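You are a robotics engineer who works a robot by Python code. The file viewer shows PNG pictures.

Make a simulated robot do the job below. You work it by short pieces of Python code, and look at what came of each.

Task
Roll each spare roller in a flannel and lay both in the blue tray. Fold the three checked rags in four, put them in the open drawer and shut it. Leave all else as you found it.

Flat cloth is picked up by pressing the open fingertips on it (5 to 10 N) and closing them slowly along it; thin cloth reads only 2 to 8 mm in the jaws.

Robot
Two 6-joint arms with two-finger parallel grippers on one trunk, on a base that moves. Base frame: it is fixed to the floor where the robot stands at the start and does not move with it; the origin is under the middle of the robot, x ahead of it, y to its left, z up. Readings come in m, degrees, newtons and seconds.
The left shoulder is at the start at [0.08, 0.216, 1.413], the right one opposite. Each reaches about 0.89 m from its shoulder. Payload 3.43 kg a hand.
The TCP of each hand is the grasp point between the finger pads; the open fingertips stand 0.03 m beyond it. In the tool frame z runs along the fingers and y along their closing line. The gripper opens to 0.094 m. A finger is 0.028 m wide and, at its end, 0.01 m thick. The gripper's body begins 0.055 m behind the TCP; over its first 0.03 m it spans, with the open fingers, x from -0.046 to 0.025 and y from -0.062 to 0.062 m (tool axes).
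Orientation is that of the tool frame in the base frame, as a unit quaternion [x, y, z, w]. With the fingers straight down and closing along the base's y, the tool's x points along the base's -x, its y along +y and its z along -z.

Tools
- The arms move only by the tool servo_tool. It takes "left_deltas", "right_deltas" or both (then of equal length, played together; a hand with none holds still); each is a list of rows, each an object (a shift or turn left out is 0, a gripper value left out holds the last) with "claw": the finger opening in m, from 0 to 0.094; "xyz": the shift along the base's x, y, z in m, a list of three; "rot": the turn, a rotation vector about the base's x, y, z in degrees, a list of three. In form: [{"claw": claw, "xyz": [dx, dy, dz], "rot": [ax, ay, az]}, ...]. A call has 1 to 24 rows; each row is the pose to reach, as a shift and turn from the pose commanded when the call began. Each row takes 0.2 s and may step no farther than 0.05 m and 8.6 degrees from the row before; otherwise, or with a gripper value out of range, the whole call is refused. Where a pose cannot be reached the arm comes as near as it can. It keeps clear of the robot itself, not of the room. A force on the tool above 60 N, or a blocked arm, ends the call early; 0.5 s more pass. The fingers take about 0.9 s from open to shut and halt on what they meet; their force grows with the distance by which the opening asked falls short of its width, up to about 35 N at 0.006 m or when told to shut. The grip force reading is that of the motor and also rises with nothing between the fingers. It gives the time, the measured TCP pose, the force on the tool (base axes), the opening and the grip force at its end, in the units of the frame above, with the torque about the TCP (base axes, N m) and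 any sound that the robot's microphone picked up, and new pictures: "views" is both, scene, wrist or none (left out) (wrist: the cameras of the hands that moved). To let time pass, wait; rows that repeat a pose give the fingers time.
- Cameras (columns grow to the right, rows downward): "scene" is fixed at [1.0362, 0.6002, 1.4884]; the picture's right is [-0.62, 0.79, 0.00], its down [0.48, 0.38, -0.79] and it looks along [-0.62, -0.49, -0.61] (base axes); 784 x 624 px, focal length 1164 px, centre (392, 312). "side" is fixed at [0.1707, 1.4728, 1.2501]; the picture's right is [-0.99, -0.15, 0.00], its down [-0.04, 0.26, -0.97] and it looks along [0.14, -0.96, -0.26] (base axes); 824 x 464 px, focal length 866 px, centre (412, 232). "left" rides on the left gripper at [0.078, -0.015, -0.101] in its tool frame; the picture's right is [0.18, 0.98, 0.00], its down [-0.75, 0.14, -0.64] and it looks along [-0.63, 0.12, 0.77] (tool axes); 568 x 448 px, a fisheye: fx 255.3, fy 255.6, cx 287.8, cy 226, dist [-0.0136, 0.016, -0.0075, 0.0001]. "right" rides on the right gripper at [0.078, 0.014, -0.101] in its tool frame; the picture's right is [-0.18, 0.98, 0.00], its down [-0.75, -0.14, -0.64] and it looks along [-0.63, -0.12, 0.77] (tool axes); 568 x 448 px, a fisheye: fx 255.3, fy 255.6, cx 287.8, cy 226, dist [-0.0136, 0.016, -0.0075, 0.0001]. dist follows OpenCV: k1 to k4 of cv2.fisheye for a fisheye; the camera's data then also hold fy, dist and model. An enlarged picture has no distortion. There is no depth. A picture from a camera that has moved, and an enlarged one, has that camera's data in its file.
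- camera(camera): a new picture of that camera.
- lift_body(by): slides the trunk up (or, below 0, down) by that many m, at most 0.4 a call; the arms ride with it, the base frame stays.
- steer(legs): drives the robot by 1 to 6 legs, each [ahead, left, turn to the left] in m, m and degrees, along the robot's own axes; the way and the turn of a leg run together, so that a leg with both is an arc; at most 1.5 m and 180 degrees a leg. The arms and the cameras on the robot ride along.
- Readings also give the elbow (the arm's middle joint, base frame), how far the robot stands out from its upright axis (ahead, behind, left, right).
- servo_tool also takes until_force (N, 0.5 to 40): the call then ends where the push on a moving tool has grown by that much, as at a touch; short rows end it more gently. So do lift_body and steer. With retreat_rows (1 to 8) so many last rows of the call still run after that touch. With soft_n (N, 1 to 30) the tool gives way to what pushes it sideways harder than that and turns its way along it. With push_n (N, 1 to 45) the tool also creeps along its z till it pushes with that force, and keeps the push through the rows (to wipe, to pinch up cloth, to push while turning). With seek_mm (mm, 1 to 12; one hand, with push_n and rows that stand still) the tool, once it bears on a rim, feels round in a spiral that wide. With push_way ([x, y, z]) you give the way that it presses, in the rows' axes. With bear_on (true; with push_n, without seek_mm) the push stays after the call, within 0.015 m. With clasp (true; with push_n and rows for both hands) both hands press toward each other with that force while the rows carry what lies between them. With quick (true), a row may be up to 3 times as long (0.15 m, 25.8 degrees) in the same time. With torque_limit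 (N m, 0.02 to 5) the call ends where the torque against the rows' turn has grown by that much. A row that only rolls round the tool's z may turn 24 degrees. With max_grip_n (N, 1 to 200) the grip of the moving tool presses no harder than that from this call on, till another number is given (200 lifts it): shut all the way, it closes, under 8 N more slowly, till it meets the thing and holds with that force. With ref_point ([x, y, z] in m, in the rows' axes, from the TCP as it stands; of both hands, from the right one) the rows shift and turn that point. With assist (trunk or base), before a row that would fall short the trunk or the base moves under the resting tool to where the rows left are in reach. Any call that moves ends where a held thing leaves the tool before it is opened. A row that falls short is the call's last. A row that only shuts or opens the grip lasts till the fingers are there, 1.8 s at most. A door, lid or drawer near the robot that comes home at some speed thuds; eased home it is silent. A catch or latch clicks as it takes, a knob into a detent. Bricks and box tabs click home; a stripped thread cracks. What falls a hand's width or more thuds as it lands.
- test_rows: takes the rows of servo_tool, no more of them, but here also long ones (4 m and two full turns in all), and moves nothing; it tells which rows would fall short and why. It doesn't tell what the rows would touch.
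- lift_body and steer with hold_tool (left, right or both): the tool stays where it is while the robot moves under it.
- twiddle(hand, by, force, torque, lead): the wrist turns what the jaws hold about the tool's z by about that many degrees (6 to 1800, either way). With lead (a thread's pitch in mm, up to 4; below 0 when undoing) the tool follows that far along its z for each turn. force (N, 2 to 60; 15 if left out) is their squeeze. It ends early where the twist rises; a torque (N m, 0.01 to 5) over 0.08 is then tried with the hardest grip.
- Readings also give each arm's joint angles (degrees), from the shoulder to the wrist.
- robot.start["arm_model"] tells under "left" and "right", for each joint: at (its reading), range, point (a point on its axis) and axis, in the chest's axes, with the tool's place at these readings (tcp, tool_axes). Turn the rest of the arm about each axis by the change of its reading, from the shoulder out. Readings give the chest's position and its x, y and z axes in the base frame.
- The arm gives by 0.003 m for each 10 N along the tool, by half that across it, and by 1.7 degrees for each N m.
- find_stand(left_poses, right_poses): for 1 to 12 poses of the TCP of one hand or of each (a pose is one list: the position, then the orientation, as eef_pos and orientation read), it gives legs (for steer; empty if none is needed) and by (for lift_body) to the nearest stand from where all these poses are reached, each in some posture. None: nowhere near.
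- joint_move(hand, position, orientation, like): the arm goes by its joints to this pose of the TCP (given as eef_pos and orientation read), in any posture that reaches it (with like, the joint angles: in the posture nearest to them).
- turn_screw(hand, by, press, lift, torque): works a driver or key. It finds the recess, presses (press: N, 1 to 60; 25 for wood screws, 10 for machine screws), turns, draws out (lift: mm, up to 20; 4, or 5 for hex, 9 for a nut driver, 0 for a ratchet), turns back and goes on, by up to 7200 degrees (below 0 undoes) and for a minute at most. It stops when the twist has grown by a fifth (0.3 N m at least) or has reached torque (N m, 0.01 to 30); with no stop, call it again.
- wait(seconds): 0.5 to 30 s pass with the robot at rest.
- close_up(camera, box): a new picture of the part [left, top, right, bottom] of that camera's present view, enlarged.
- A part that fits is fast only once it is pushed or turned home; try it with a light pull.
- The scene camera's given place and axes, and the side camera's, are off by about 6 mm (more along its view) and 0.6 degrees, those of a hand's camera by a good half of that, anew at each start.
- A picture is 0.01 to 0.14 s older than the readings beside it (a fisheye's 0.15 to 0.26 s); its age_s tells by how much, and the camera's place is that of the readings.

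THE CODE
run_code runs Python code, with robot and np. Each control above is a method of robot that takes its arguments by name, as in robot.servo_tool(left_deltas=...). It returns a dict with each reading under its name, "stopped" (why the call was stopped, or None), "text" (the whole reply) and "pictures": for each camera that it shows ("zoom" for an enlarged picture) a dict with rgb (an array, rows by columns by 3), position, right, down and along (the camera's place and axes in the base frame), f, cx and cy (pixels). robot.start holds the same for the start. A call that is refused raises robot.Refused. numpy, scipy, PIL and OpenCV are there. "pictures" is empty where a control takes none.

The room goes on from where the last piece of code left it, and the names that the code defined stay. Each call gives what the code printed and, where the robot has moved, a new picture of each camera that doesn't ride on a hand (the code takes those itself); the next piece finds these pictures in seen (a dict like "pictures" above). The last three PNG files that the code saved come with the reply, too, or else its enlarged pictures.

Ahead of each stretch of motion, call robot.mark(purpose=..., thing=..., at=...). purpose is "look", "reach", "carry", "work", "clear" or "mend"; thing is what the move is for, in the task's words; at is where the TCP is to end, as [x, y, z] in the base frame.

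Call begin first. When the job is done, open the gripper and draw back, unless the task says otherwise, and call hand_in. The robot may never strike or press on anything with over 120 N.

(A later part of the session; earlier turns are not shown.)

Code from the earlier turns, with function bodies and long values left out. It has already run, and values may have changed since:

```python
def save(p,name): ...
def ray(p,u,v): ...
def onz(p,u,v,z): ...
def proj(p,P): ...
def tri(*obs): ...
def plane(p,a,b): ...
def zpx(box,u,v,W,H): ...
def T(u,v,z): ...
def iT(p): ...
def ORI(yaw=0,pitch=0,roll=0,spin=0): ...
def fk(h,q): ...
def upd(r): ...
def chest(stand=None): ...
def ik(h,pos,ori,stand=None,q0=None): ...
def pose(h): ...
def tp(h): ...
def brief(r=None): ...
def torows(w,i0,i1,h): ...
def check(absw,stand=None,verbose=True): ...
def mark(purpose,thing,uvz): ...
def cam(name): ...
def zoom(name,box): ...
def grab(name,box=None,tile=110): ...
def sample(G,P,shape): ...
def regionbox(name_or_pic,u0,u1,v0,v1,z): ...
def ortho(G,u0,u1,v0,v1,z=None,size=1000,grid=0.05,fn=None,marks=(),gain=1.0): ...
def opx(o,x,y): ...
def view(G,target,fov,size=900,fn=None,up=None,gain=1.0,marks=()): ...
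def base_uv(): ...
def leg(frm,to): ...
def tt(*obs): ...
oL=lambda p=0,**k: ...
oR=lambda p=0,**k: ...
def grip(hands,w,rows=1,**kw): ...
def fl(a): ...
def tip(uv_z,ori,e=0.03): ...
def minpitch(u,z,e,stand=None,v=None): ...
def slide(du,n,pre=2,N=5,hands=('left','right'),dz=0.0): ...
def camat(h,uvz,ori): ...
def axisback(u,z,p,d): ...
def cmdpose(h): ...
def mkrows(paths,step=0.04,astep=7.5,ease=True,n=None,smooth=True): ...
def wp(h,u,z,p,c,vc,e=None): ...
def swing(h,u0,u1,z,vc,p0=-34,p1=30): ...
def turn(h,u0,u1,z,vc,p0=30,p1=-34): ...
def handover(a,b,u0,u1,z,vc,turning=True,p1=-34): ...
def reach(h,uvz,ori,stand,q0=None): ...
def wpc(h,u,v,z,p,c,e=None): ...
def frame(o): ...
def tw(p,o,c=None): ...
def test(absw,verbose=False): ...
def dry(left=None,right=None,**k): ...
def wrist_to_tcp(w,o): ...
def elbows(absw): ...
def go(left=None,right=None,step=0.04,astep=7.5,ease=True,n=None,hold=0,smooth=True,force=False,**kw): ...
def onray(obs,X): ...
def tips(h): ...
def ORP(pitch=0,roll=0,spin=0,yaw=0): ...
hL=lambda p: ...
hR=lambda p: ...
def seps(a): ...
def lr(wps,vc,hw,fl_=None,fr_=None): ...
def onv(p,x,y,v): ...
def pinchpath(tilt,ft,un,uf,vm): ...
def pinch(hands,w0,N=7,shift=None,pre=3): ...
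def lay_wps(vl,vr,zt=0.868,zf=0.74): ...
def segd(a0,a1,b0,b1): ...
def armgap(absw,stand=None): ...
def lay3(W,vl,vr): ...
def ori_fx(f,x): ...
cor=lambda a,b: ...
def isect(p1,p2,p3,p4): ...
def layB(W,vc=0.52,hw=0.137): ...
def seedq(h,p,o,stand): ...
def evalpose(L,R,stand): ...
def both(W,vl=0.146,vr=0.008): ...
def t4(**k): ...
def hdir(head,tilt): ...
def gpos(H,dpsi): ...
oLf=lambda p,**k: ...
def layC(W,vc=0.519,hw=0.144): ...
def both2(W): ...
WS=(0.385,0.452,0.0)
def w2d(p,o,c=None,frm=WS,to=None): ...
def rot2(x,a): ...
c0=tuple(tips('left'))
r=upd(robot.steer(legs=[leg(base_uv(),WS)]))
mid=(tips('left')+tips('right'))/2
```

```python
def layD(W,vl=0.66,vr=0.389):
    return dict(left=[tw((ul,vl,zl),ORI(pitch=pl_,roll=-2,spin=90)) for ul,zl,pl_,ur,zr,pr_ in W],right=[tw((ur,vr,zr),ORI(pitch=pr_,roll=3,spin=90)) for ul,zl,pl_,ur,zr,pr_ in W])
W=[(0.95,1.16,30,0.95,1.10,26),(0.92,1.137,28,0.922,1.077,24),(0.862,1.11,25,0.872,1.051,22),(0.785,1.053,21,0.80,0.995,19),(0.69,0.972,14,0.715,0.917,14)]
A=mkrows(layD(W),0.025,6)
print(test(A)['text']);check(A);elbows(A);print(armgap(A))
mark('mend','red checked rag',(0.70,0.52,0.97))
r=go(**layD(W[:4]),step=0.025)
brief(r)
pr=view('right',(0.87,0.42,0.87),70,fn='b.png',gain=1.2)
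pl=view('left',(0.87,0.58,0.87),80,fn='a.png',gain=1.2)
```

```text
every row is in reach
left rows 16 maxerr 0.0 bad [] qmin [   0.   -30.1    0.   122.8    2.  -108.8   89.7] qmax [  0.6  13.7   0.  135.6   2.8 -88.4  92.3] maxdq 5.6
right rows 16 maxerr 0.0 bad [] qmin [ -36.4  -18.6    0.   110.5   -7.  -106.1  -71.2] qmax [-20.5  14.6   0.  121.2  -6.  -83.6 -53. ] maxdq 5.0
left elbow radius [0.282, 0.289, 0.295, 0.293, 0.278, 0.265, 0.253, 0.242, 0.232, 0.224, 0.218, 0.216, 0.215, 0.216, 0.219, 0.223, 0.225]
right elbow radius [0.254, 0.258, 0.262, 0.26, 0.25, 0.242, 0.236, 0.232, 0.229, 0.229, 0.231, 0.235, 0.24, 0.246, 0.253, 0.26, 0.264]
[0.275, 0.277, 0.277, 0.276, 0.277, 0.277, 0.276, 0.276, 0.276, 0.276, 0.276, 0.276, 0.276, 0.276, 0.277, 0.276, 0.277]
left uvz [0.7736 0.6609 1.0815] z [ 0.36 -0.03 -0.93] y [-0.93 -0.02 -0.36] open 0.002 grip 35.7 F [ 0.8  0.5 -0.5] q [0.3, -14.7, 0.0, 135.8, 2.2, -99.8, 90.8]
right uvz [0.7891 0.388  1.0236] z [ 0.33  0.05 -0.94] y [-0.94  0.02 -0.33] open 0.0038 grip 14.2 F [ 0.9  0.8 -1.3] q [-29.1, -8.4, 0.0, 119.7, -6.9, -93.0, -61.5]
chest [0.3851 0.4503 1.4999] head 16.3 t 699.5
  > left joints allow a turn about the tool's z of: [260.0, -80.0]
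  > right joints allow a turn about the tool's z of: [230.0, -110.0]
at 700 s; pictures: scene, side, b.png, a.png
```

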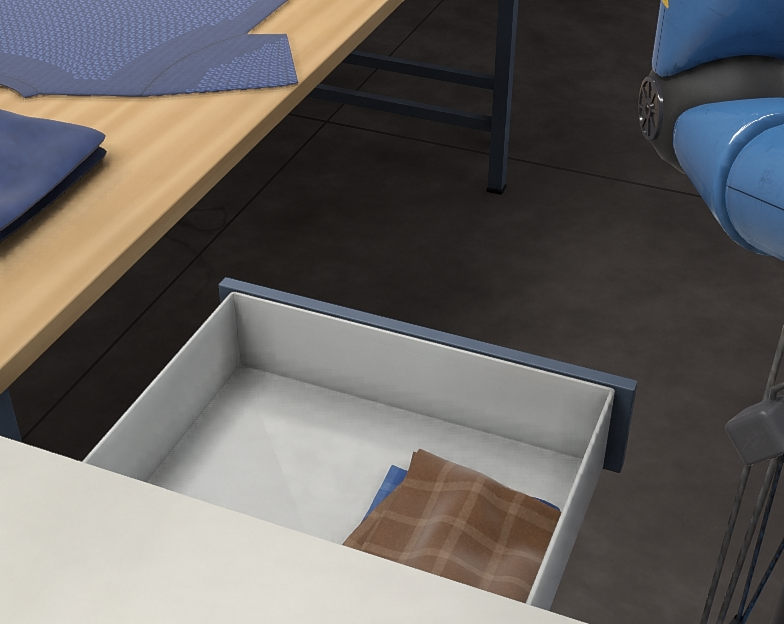

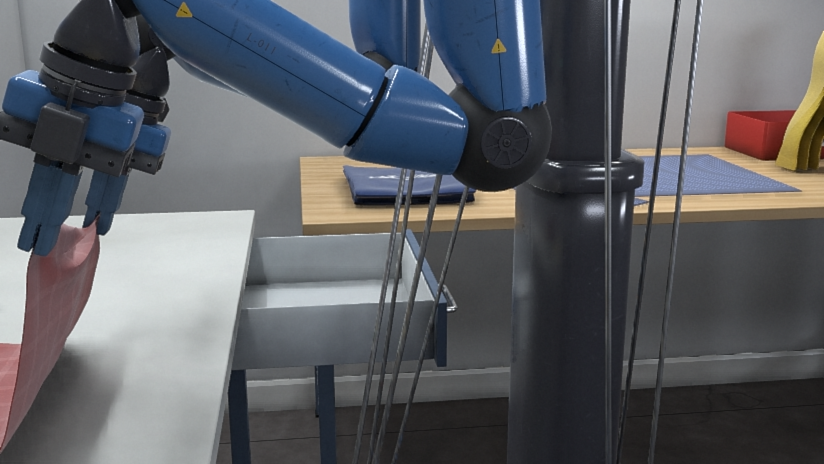

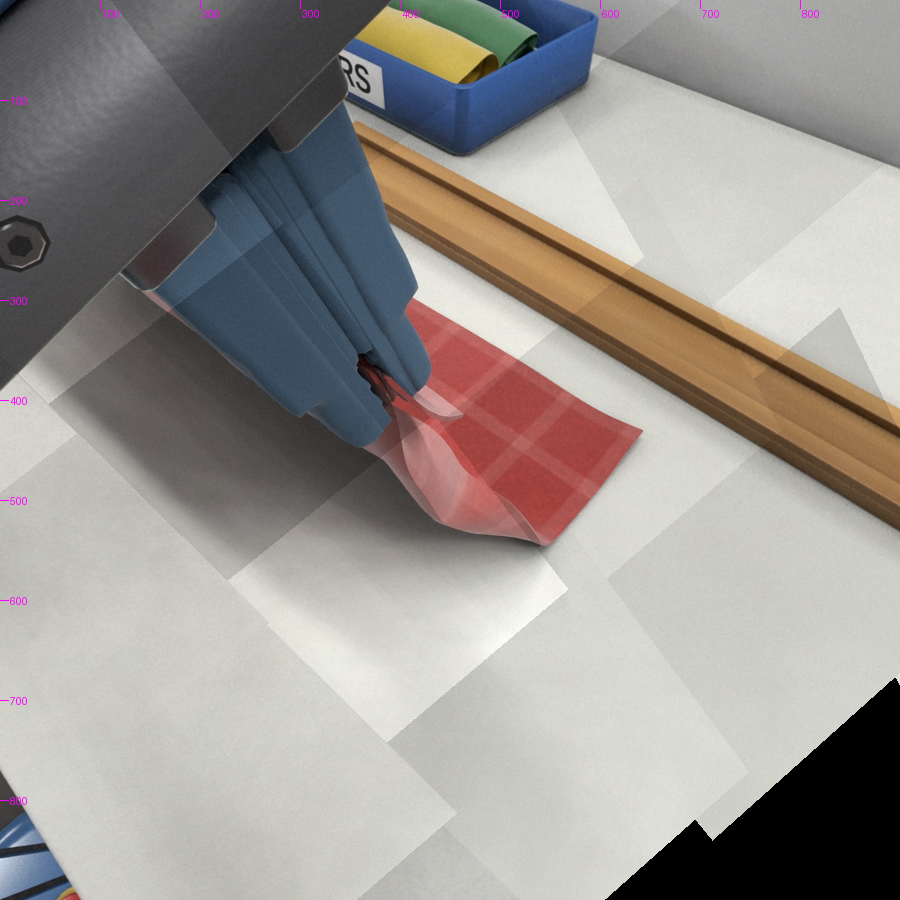

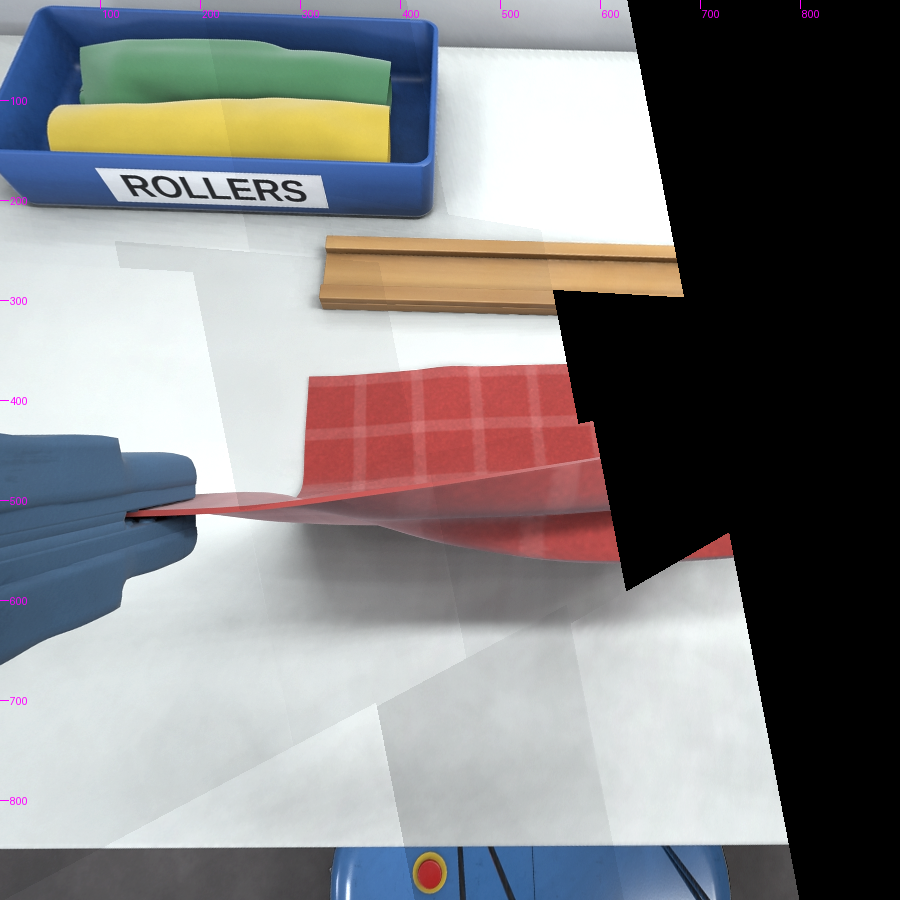

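```python
print(iT(onz(pl,309,376,0.852)),iT(onz(pl,565,364,0.852)),iT(onz(pr,642,431,0.852)),iT(onz(pr,415,301,0.852)))
r=go(**layD(W[4:]),step=0.025)
brief(r)
O1=ortho('left',0.66,0.98,0.42,0.74,z=0.852,size=900,fn='a.png')
O2=ortho('right',0.66,0.98,0.28,0.60,z=0.852,size=900,fn='b.png')
pS=view('side',(0.76,0.55,0.90),16,fn='c.png',gain=1.2)
```

```text
[0.9306 0.6772 0.852 ] [0.9427 0.498  0.852 ] [0.9534 0.3649 0.852 ] [0.9456 0.5168 0.852 ]
left uvz [0.6828 0.6609 1.0006] z [ 0.24 -0.03 -0.97] y [-0.97 -0.   -0.24] open 0.002 grip 34.8 F [-0.3 -1.3 -0.2] q [0.1, -29.8, 0.0, 132.3, 1.8, -88.9, 89.9]
right uvz [0.7088 0.3872 0.9458] z [ 0.23  0.05 -0.97] y [-0.97  0.01 -0.23] open 0.0038 grip 14.2 F [1.  1.3 0.4] q [-35.9, -18.4, 0.0, 115.1, -5.6, -83.9, -54.0]
chest [0.3854 0.4505 1.4999] head 16.3 t 701.4
  > left joints allow a turn about the tool's z of: [260.0, -80.0]
  > right joints allow a turn about the tool's z of: [220.0, -110.0]
at 701 s; pictures: scene, side, a.png, b.png, c.png
```

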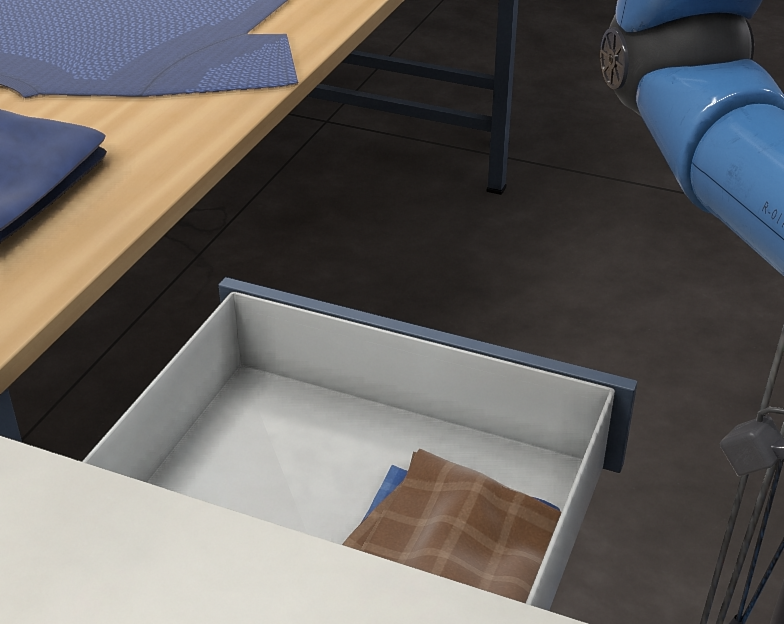

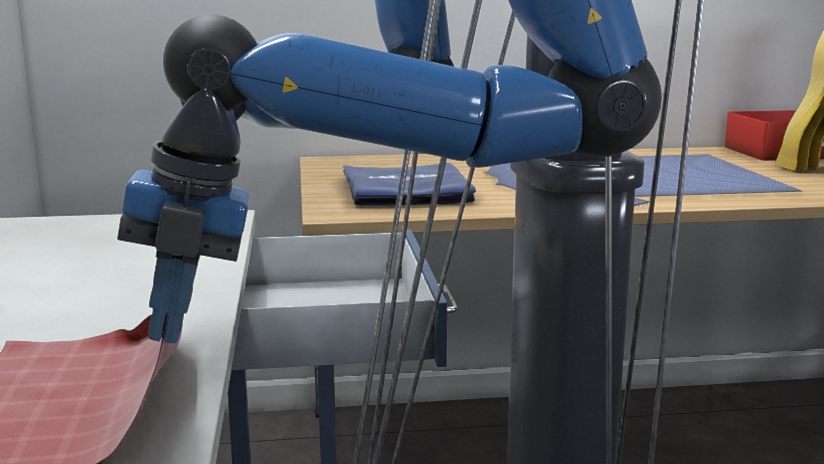

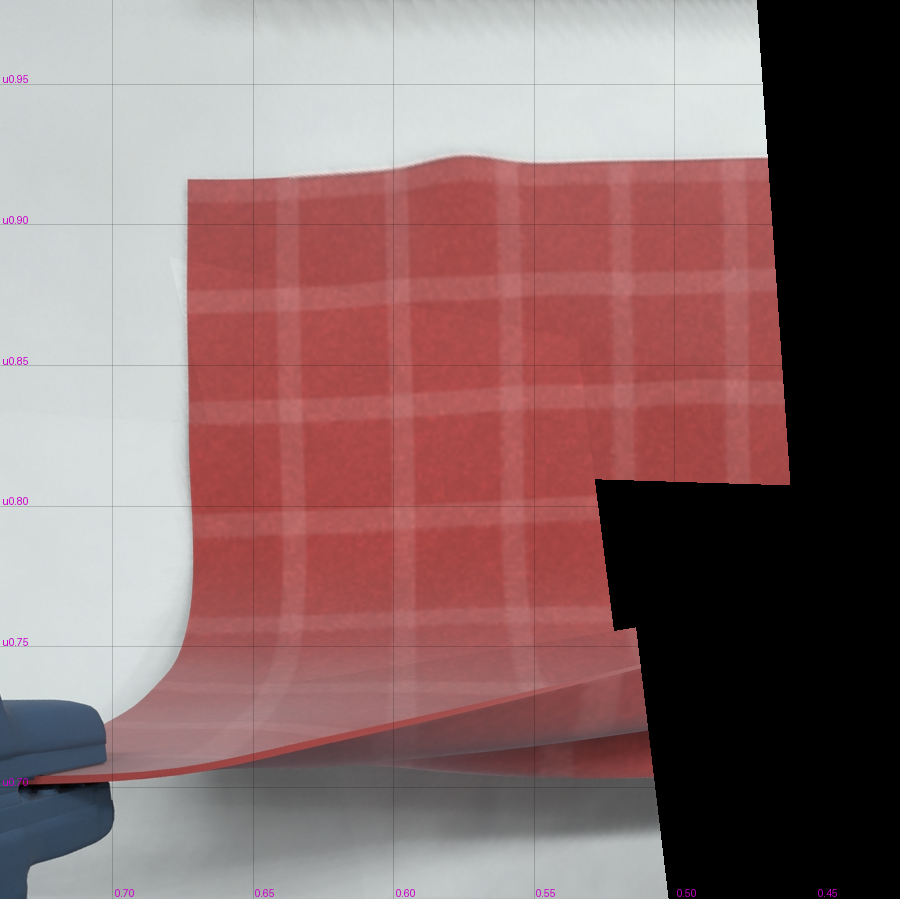

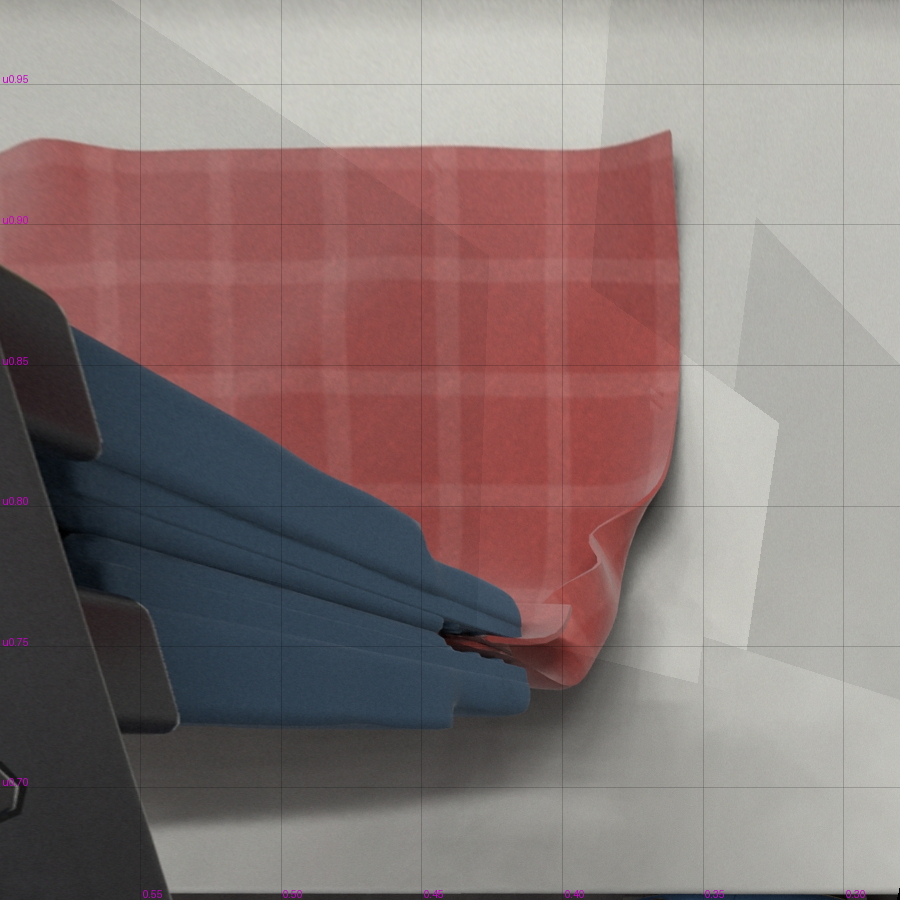

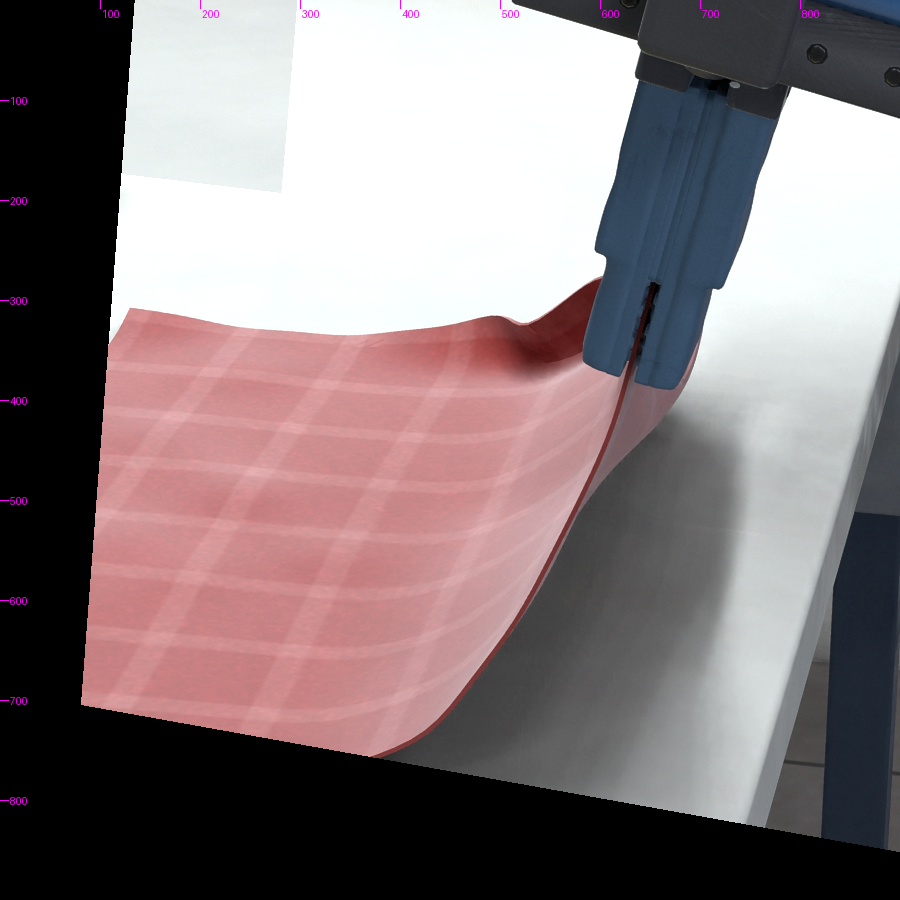

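```python
r=go(left=[tw((0.678,0.654,0.95),ORI(pitch=14,roll=-2,spin=90))],right=[tw((0.703,0.379,0.897),ORI(yaw=-14,pitch=12,roll=-8,spin=90))],step=0.012,astep=5)
brief(r)
O2=ortho('right',0.66,0.98,0.28,0.60,z=0.852,size=900,fn='b.png')
pr=view('right',(0.76,0.38,0.87),60,fn='a.png',gain=1.2)
pS=view('side',(0.76,0.45,0.88),12,fn='c.png',gain=1.2)
```

```text
left uvz [0.6715 0.6554 0.9791] z [ 0.24 -0.04 -0.97] y [-0.97 -0.01 -0.24] open 0.002 grip 34.8 F [ 0.8 -1.8 -0.5] q [-1.2, -32.3, 0.0, 129.7, 2.0, -83.5, 91.1]
right uvz [0.6974 0.3852 0.9265] z [ 0.17 -0.18 -0.97] y [-0.95  0.21 -0.21] open 0.0038 grip 13.6 F [ 1.8  2.1 -1. ] q [-43.5, -13.4, 0.0, 107.6, -14.5, -94.3, -33.9]
chest [0.3857 0.4505 1.4999] head 16.3 t 702.9
  > left joints allow a turn about the tool's z of: [260.0, -80.0]
  > right joints allow a turn about the tool's z of: [200.0, -130.0]
at 703 s; pictures: scene, side, b.png, a.png, c.png
```

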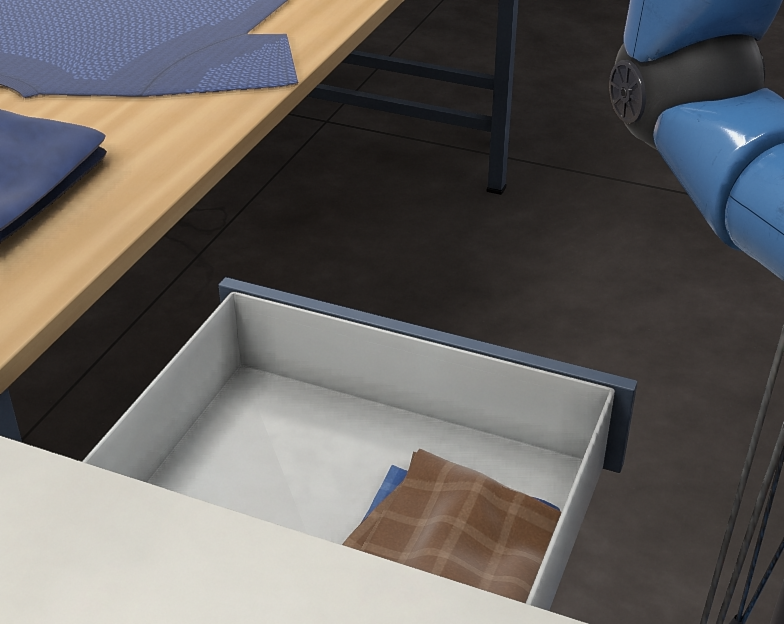

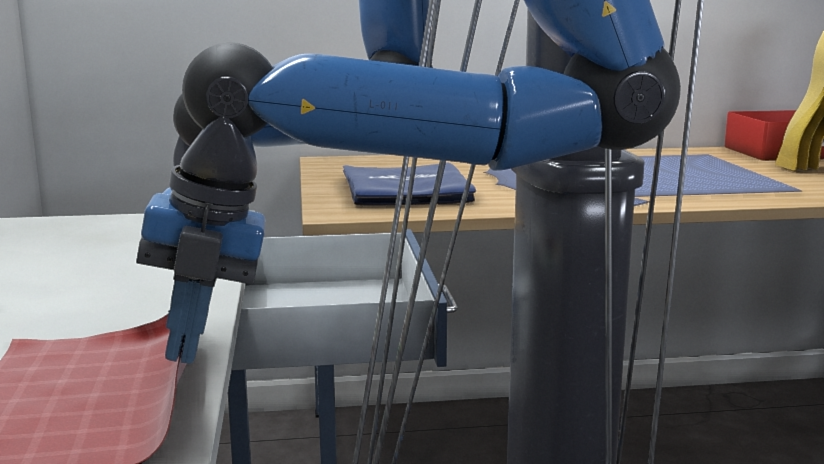

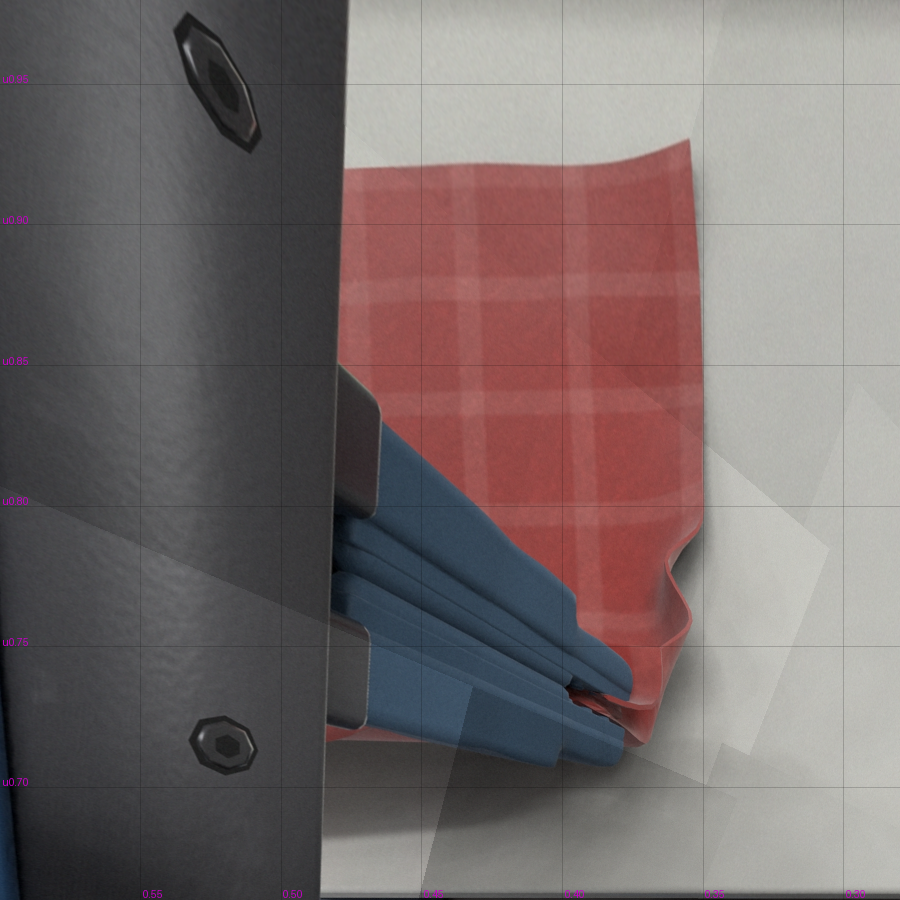

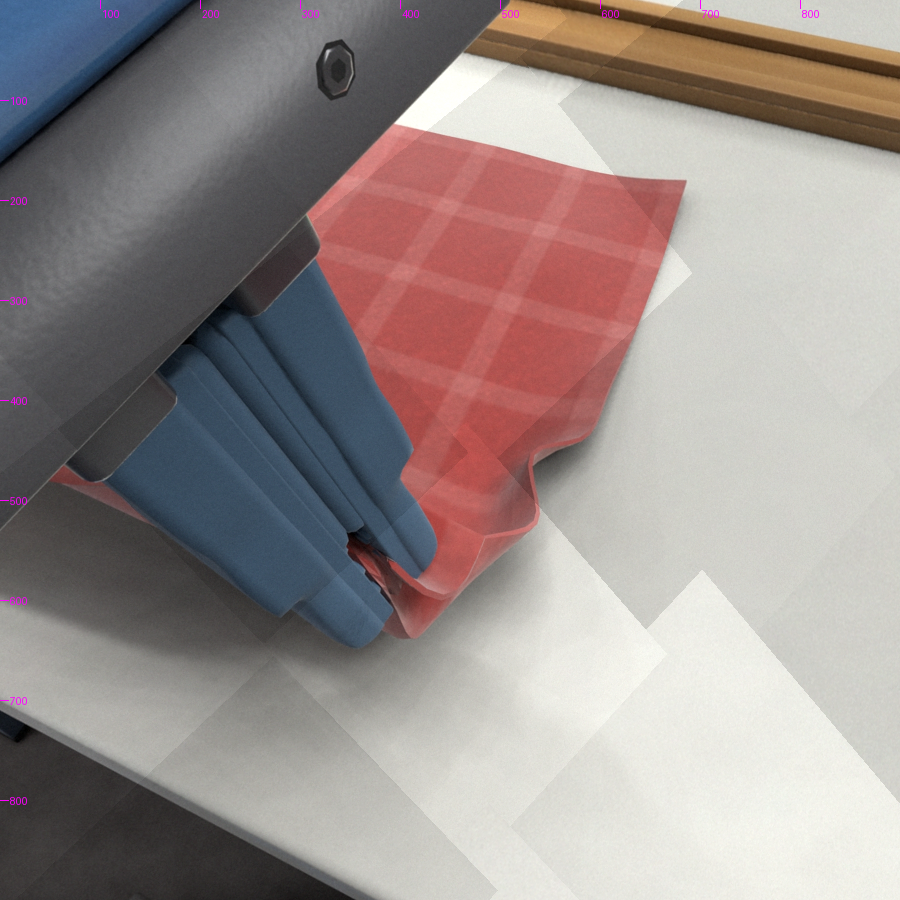

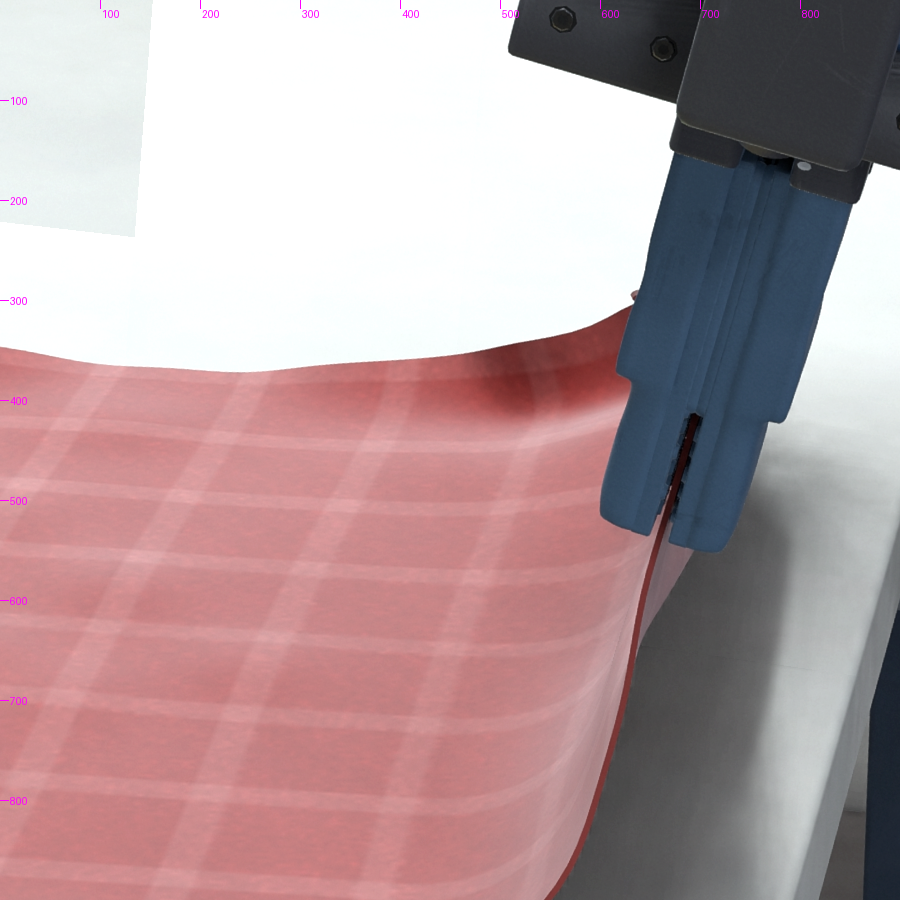

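```python
Lw=[tw((0.715,0.654,0.962),ORI(pitch=7,roll=-1,spin=90)),tw((0.755,0.654,0.962),ORI(pitch=0,spin=90)),tw((0.795,0.654,0.935),ORI(pitch=-10,spin=90)),tw((0.835,0.654,0.897),ORI(pitch=-18,spin=90)),tw((0.862,0.654,0.868),ORI(pitch=-22,spin=90))]
Rw=[tw((0.728,0.378,0.909),ORI(yaw=-12,pitch=4,roll=-8,spin=90)),tw((0.757,0.377,0.912),ORI(yaw=-8,pitch=-4,roll=-7,spin=90)),tw((0.78,0.377,0.896),ORI(yaw=-4,pitch=-8,roll=-4,spin=90)),tw((0.798,0.377,0.879),ORI(yaw=0,pitch=-6,roll=-2,spin=90)),tw((0.809,0.377,0.866),ORI(pitch=-2,spin=90))]
A=mkrows(dict(left=Lw,right=Rw),0.02,6)
print(test(A)['text']);check(A);elbows(A)
mark('mend','red checked rag',(0.86,0.654,0.87))
r=go(left=Lw,right=Rw,step=0.02,astep=6)
brief(r)
O1=ortho('left',0.70,0.98,0.44,0.72,z=0.855,size=900,fn='a.png')
pr=view('right',(0.82,0.38,0.86),75,fn='b.png',gain=1.2)
pS=view('side',(0.80,0.52,0.87),14,fn='c.png',gain=1.2)
```

```text
every row is in reach
left rows 13 maxerr 0.0 bad [] qmin [  -2.6  -32.3    0.    54.7    0.  -111.2   91.1] qmax [ -1.2  24.    0.  129.6   2.  -83.4  92.4] maxdq 9.9
right rows 13 maxerr 0.0 bad [] qmin [ -43.5  -13.4    0.    85.5  -14.4 -105.3  -68. ] qmax [-21.8   4.9   0.  107.5   0.8 -91.3 -33.9] maxdq 5.0
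left elbow radius [0.234, 0.229, 0.222, 0.219, 0.22, 0.225, 0.234, 0.245, 0.258, 0.272, 0.288, 0.305, 0.324, 0.335]
right elbow radius [0.253, 0.247, 0.237, 0.231, 0.228, 0.228, 0.23, 0.233, 0.235, 0.236, 0.237, 0.237, 0.237, 0.236]
left uvz [0.8732 0.6539 0.8956] z [-0.37 -0.   -0.93] y [-0.93 -0.    0.37] open 0.002 grip 34.5 F [-1.9 -2.8 -0.3] q [-1.7, 23.5, 0.0, 55.6, 0.5, -100.7, 91.8]
right uvz [0.8114 0.3765 0.8962] z [-0.04  0.   -1.  ] y [-1.   -0.    0.04] open 0.0038 grip 14.0 F [ 0.   1.5 -1.5] q [-21.6, 3.9, 0.0, 85.6, 0.9, -91.2, -68.3]
chest [0.386  0.4505 1.4999] head 16.3 t 706.2
  > left joints allow a turn about the tool's z of: [260.0, -80.0]
  > right joints allow a turn about the tool's z of: [240.0, -100.0]
at 706 s; pictures: scene, side, a.png, b.png, c.png
```

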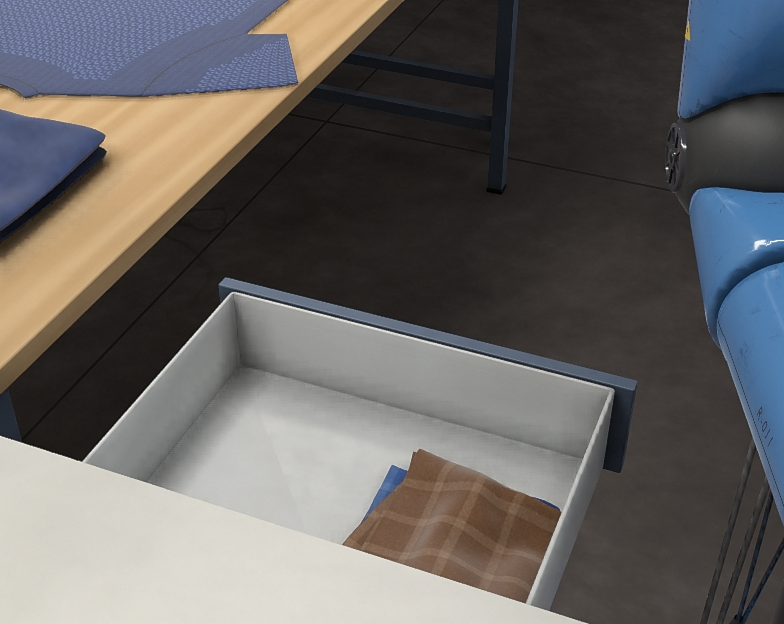

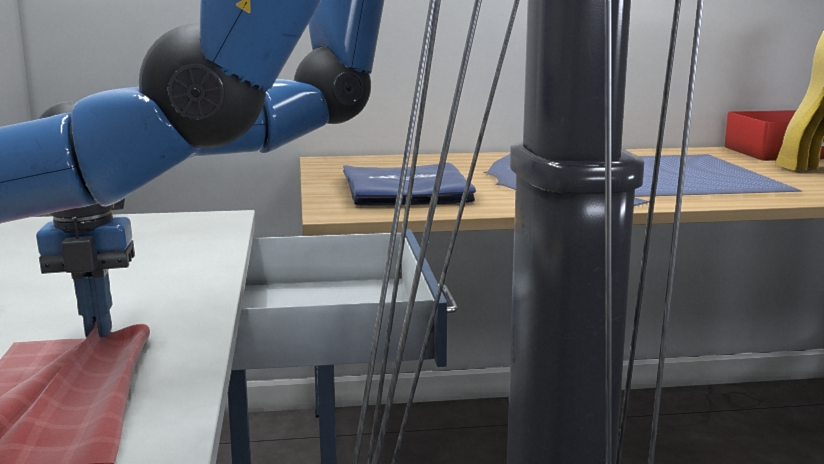

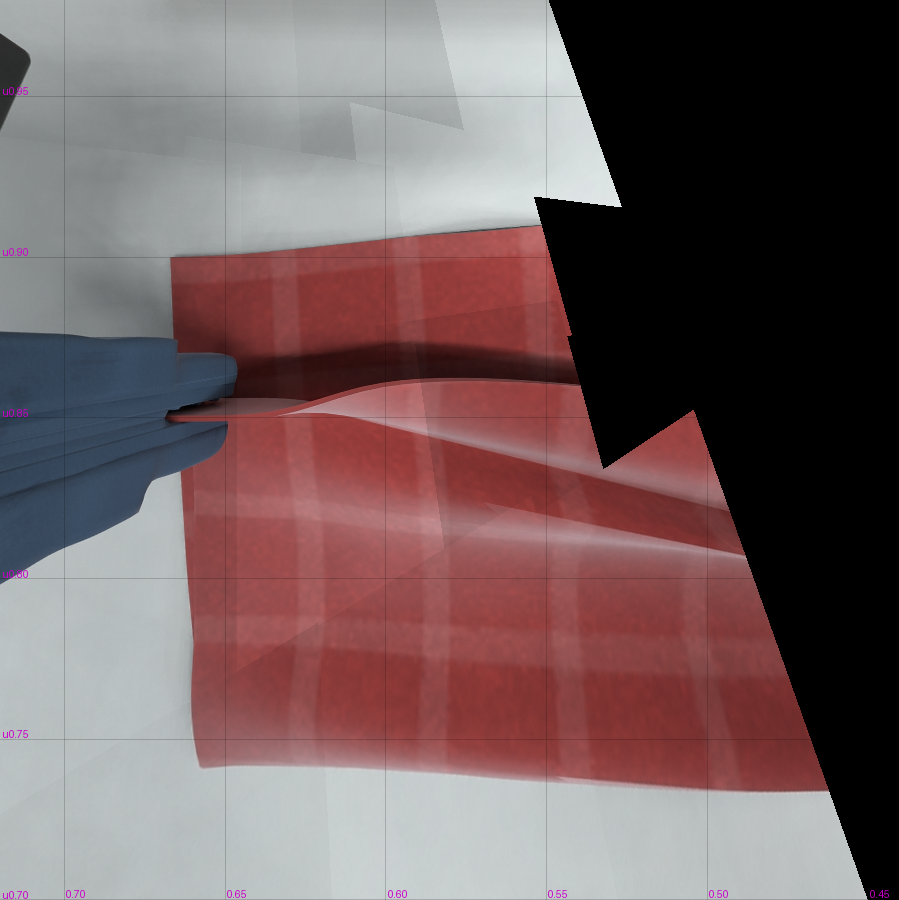

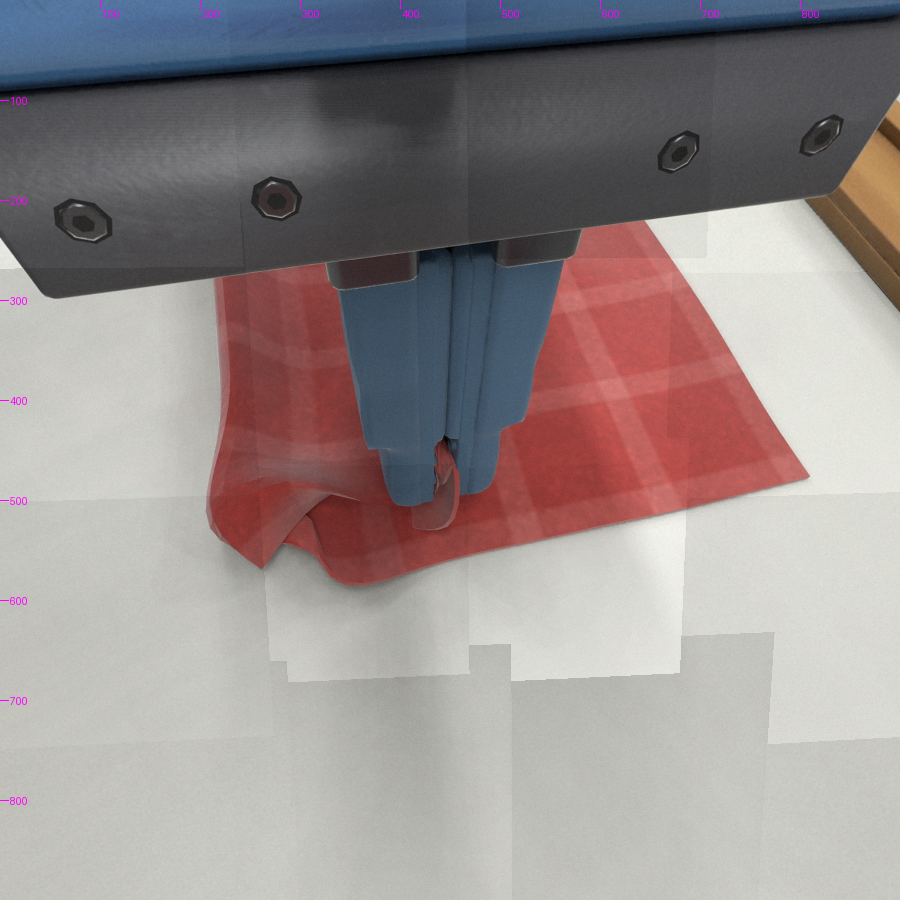

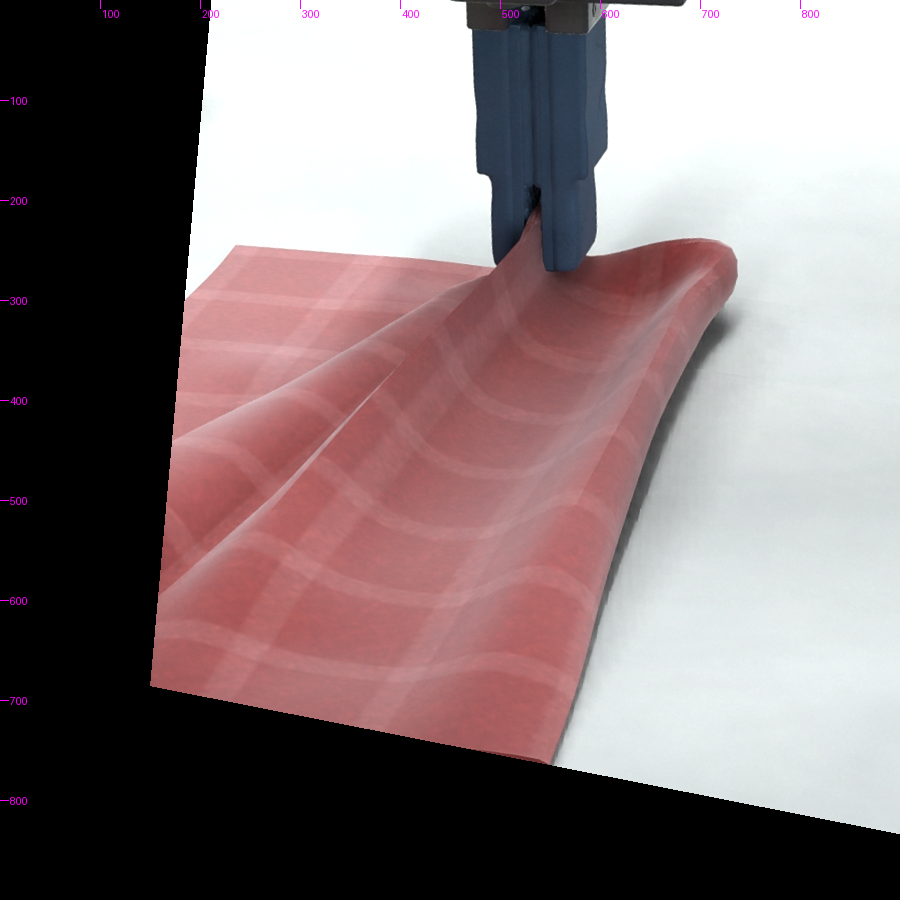

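```python
print(iT(onz(pr,808,477,0.852)),iT(onz(pr,645,222,0.852)),iT(onz(pr,350,584,0.852)))
pr2=view('right',(0.80,0.37,0.862),36,fn='b.png',gain=1.4)
pS=view('side',(0.81,0.39,0.868),4,fn='c.png',gain=1.0)
```

```text
[0.9183 0.3525 0.852 ] [0.9181 0.468  0.852 ] [0.7868 0.3514 0.852 ]
at 706 s; pictures: b.png, c.png
```

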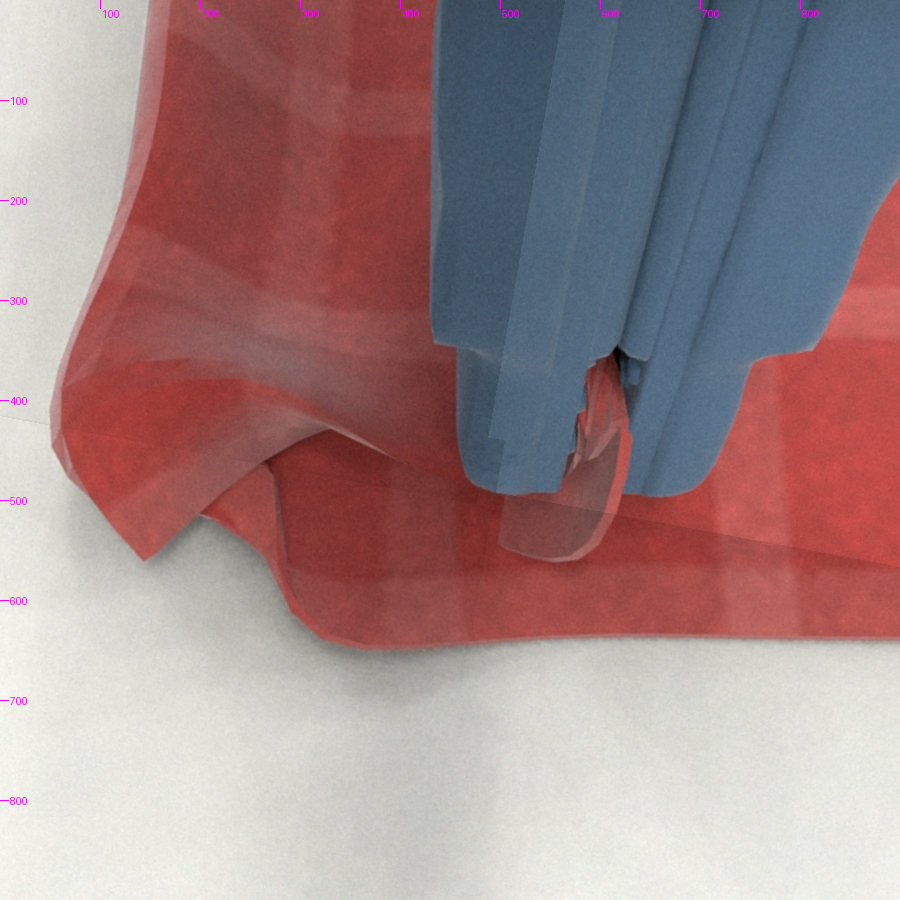

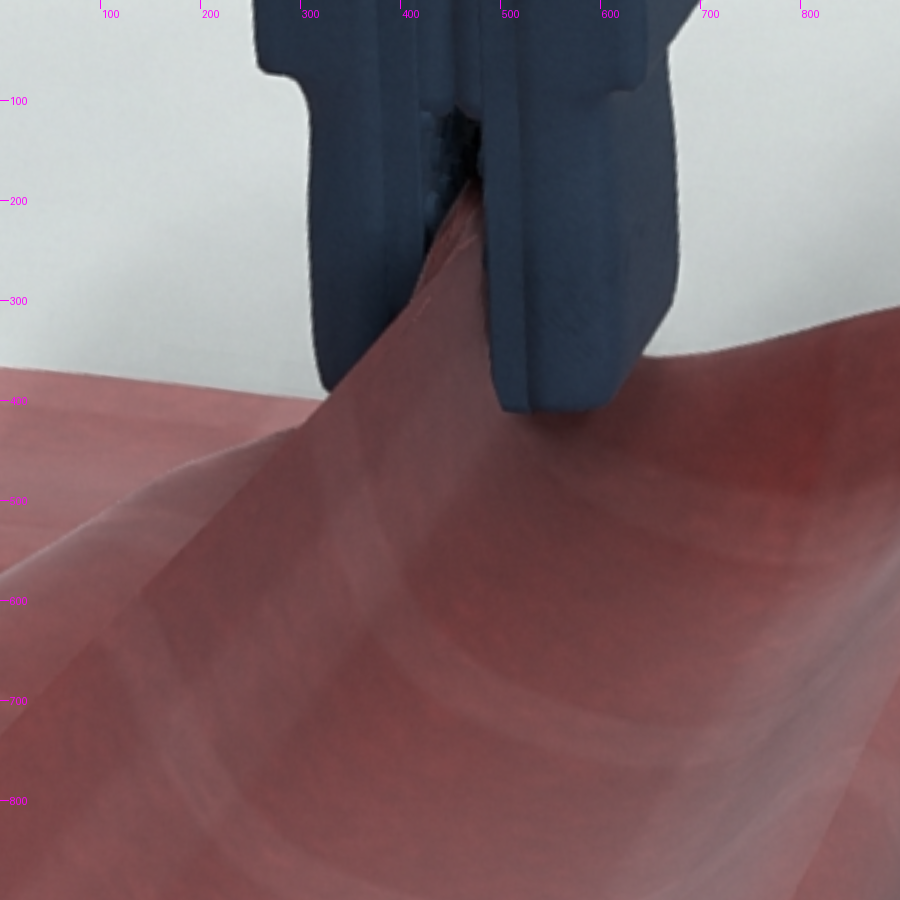

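```python
r=go(right=[tw((0.816,0.377,0.885),ORI(pitch=12,spin=90))],step=0.01,astep=5)
brief(r)
pr2=view('right',(0.81,0.37,0.872),45,fn='b.png',gain=1.4)
```

```text
left uvz [0.8728 0.6539 0.8958] z [-0.37 -0.   -0.93] y [-0.93 -0.    0.37] open 0.002 grip 34.8 F [-1.4 -2.7 -0.2] q [-1.7, 23.5, 0.0, 55.7, 0.5, -100.8, 91.8]
right uvz [0.8088 0.3777 0.914 ] z [ 0.21 -0.   -0.98] y [-0.98 -0.   -0.21] open 0.0038 grip 13.8 F [ 2.3  2.5 -2.5] q [-25.5, -3.9, 0.0, 96.7, -5.6, -81.9, -64.1]
chest [0.3858 0.4504 1.4999] head 16.3 t 707.6
  > right joints allow a turn about the tool's z of: [230.0, -100.0]
at 708 s; pictures: scene, side, b.png
```

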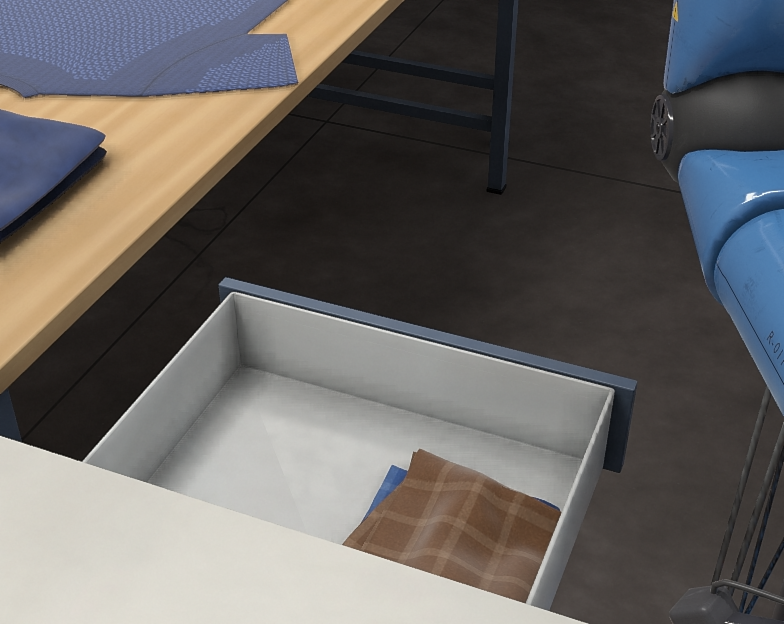

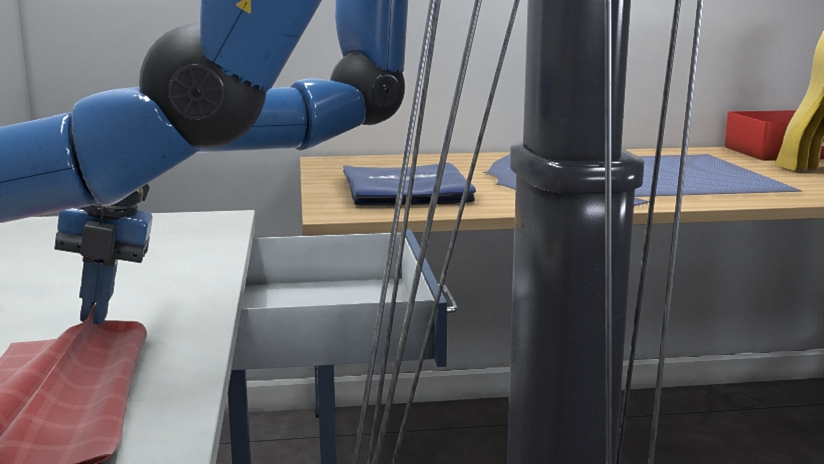

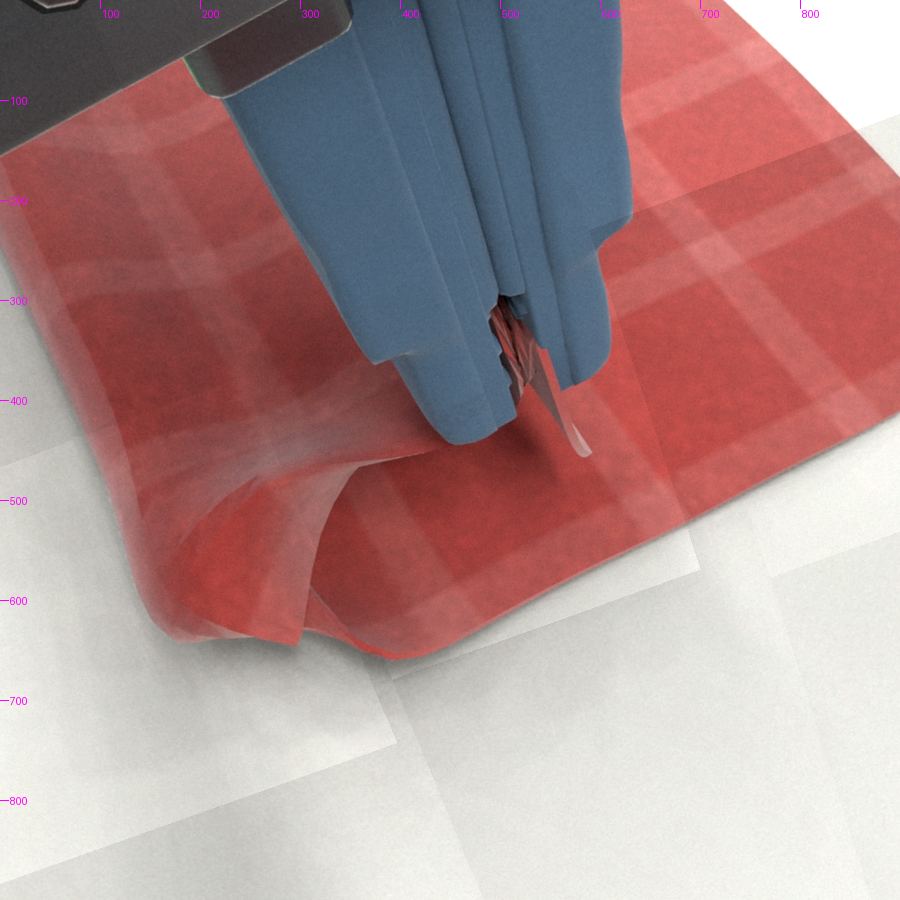

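```python
r=go(right=[tw((0.824,0.375,0.877),ORI(pitch=12,spin=90)),tw((0.819,0.375,0.866),ORI(pitch=7,spin=90)),tw((0.811,0.375,0.857),ORI(pitch=0,spin=90))],step=0.008,astep=5)
brief(r)
pr2=view('right',(0.81,0.37,0.86),45,fn='b.png',gain=1.4)
```

```text
left uvz [0.8728 0.6539 0.8955] z [-0.37 -0.   -0.93] y [-0.93 -0.    0.37] open 0.002 grip 35.1 F [-1.5 -3.1 -0.5] q [-1.7, 23.5, 0.0, 55.8, 0.5, -100.8, 91.8]
right uvz [0.8119 0.3748 0.8865] z [-0.  0. -1.] y [-1. -0.  0.] open 0.0038 grip 14.3 F [2.7 2.5 0.3] q [-21.7, 3.1, 0.0, 84.9, 0.2, -88.0, -68.0]
chest [0.386  0.4505 1.4999] head 16.3 t 709.2
  > right joints allow a turn about the tool's z of: [240.0, -100.0]
at 709 s; pictures: scene, side, b.png
```

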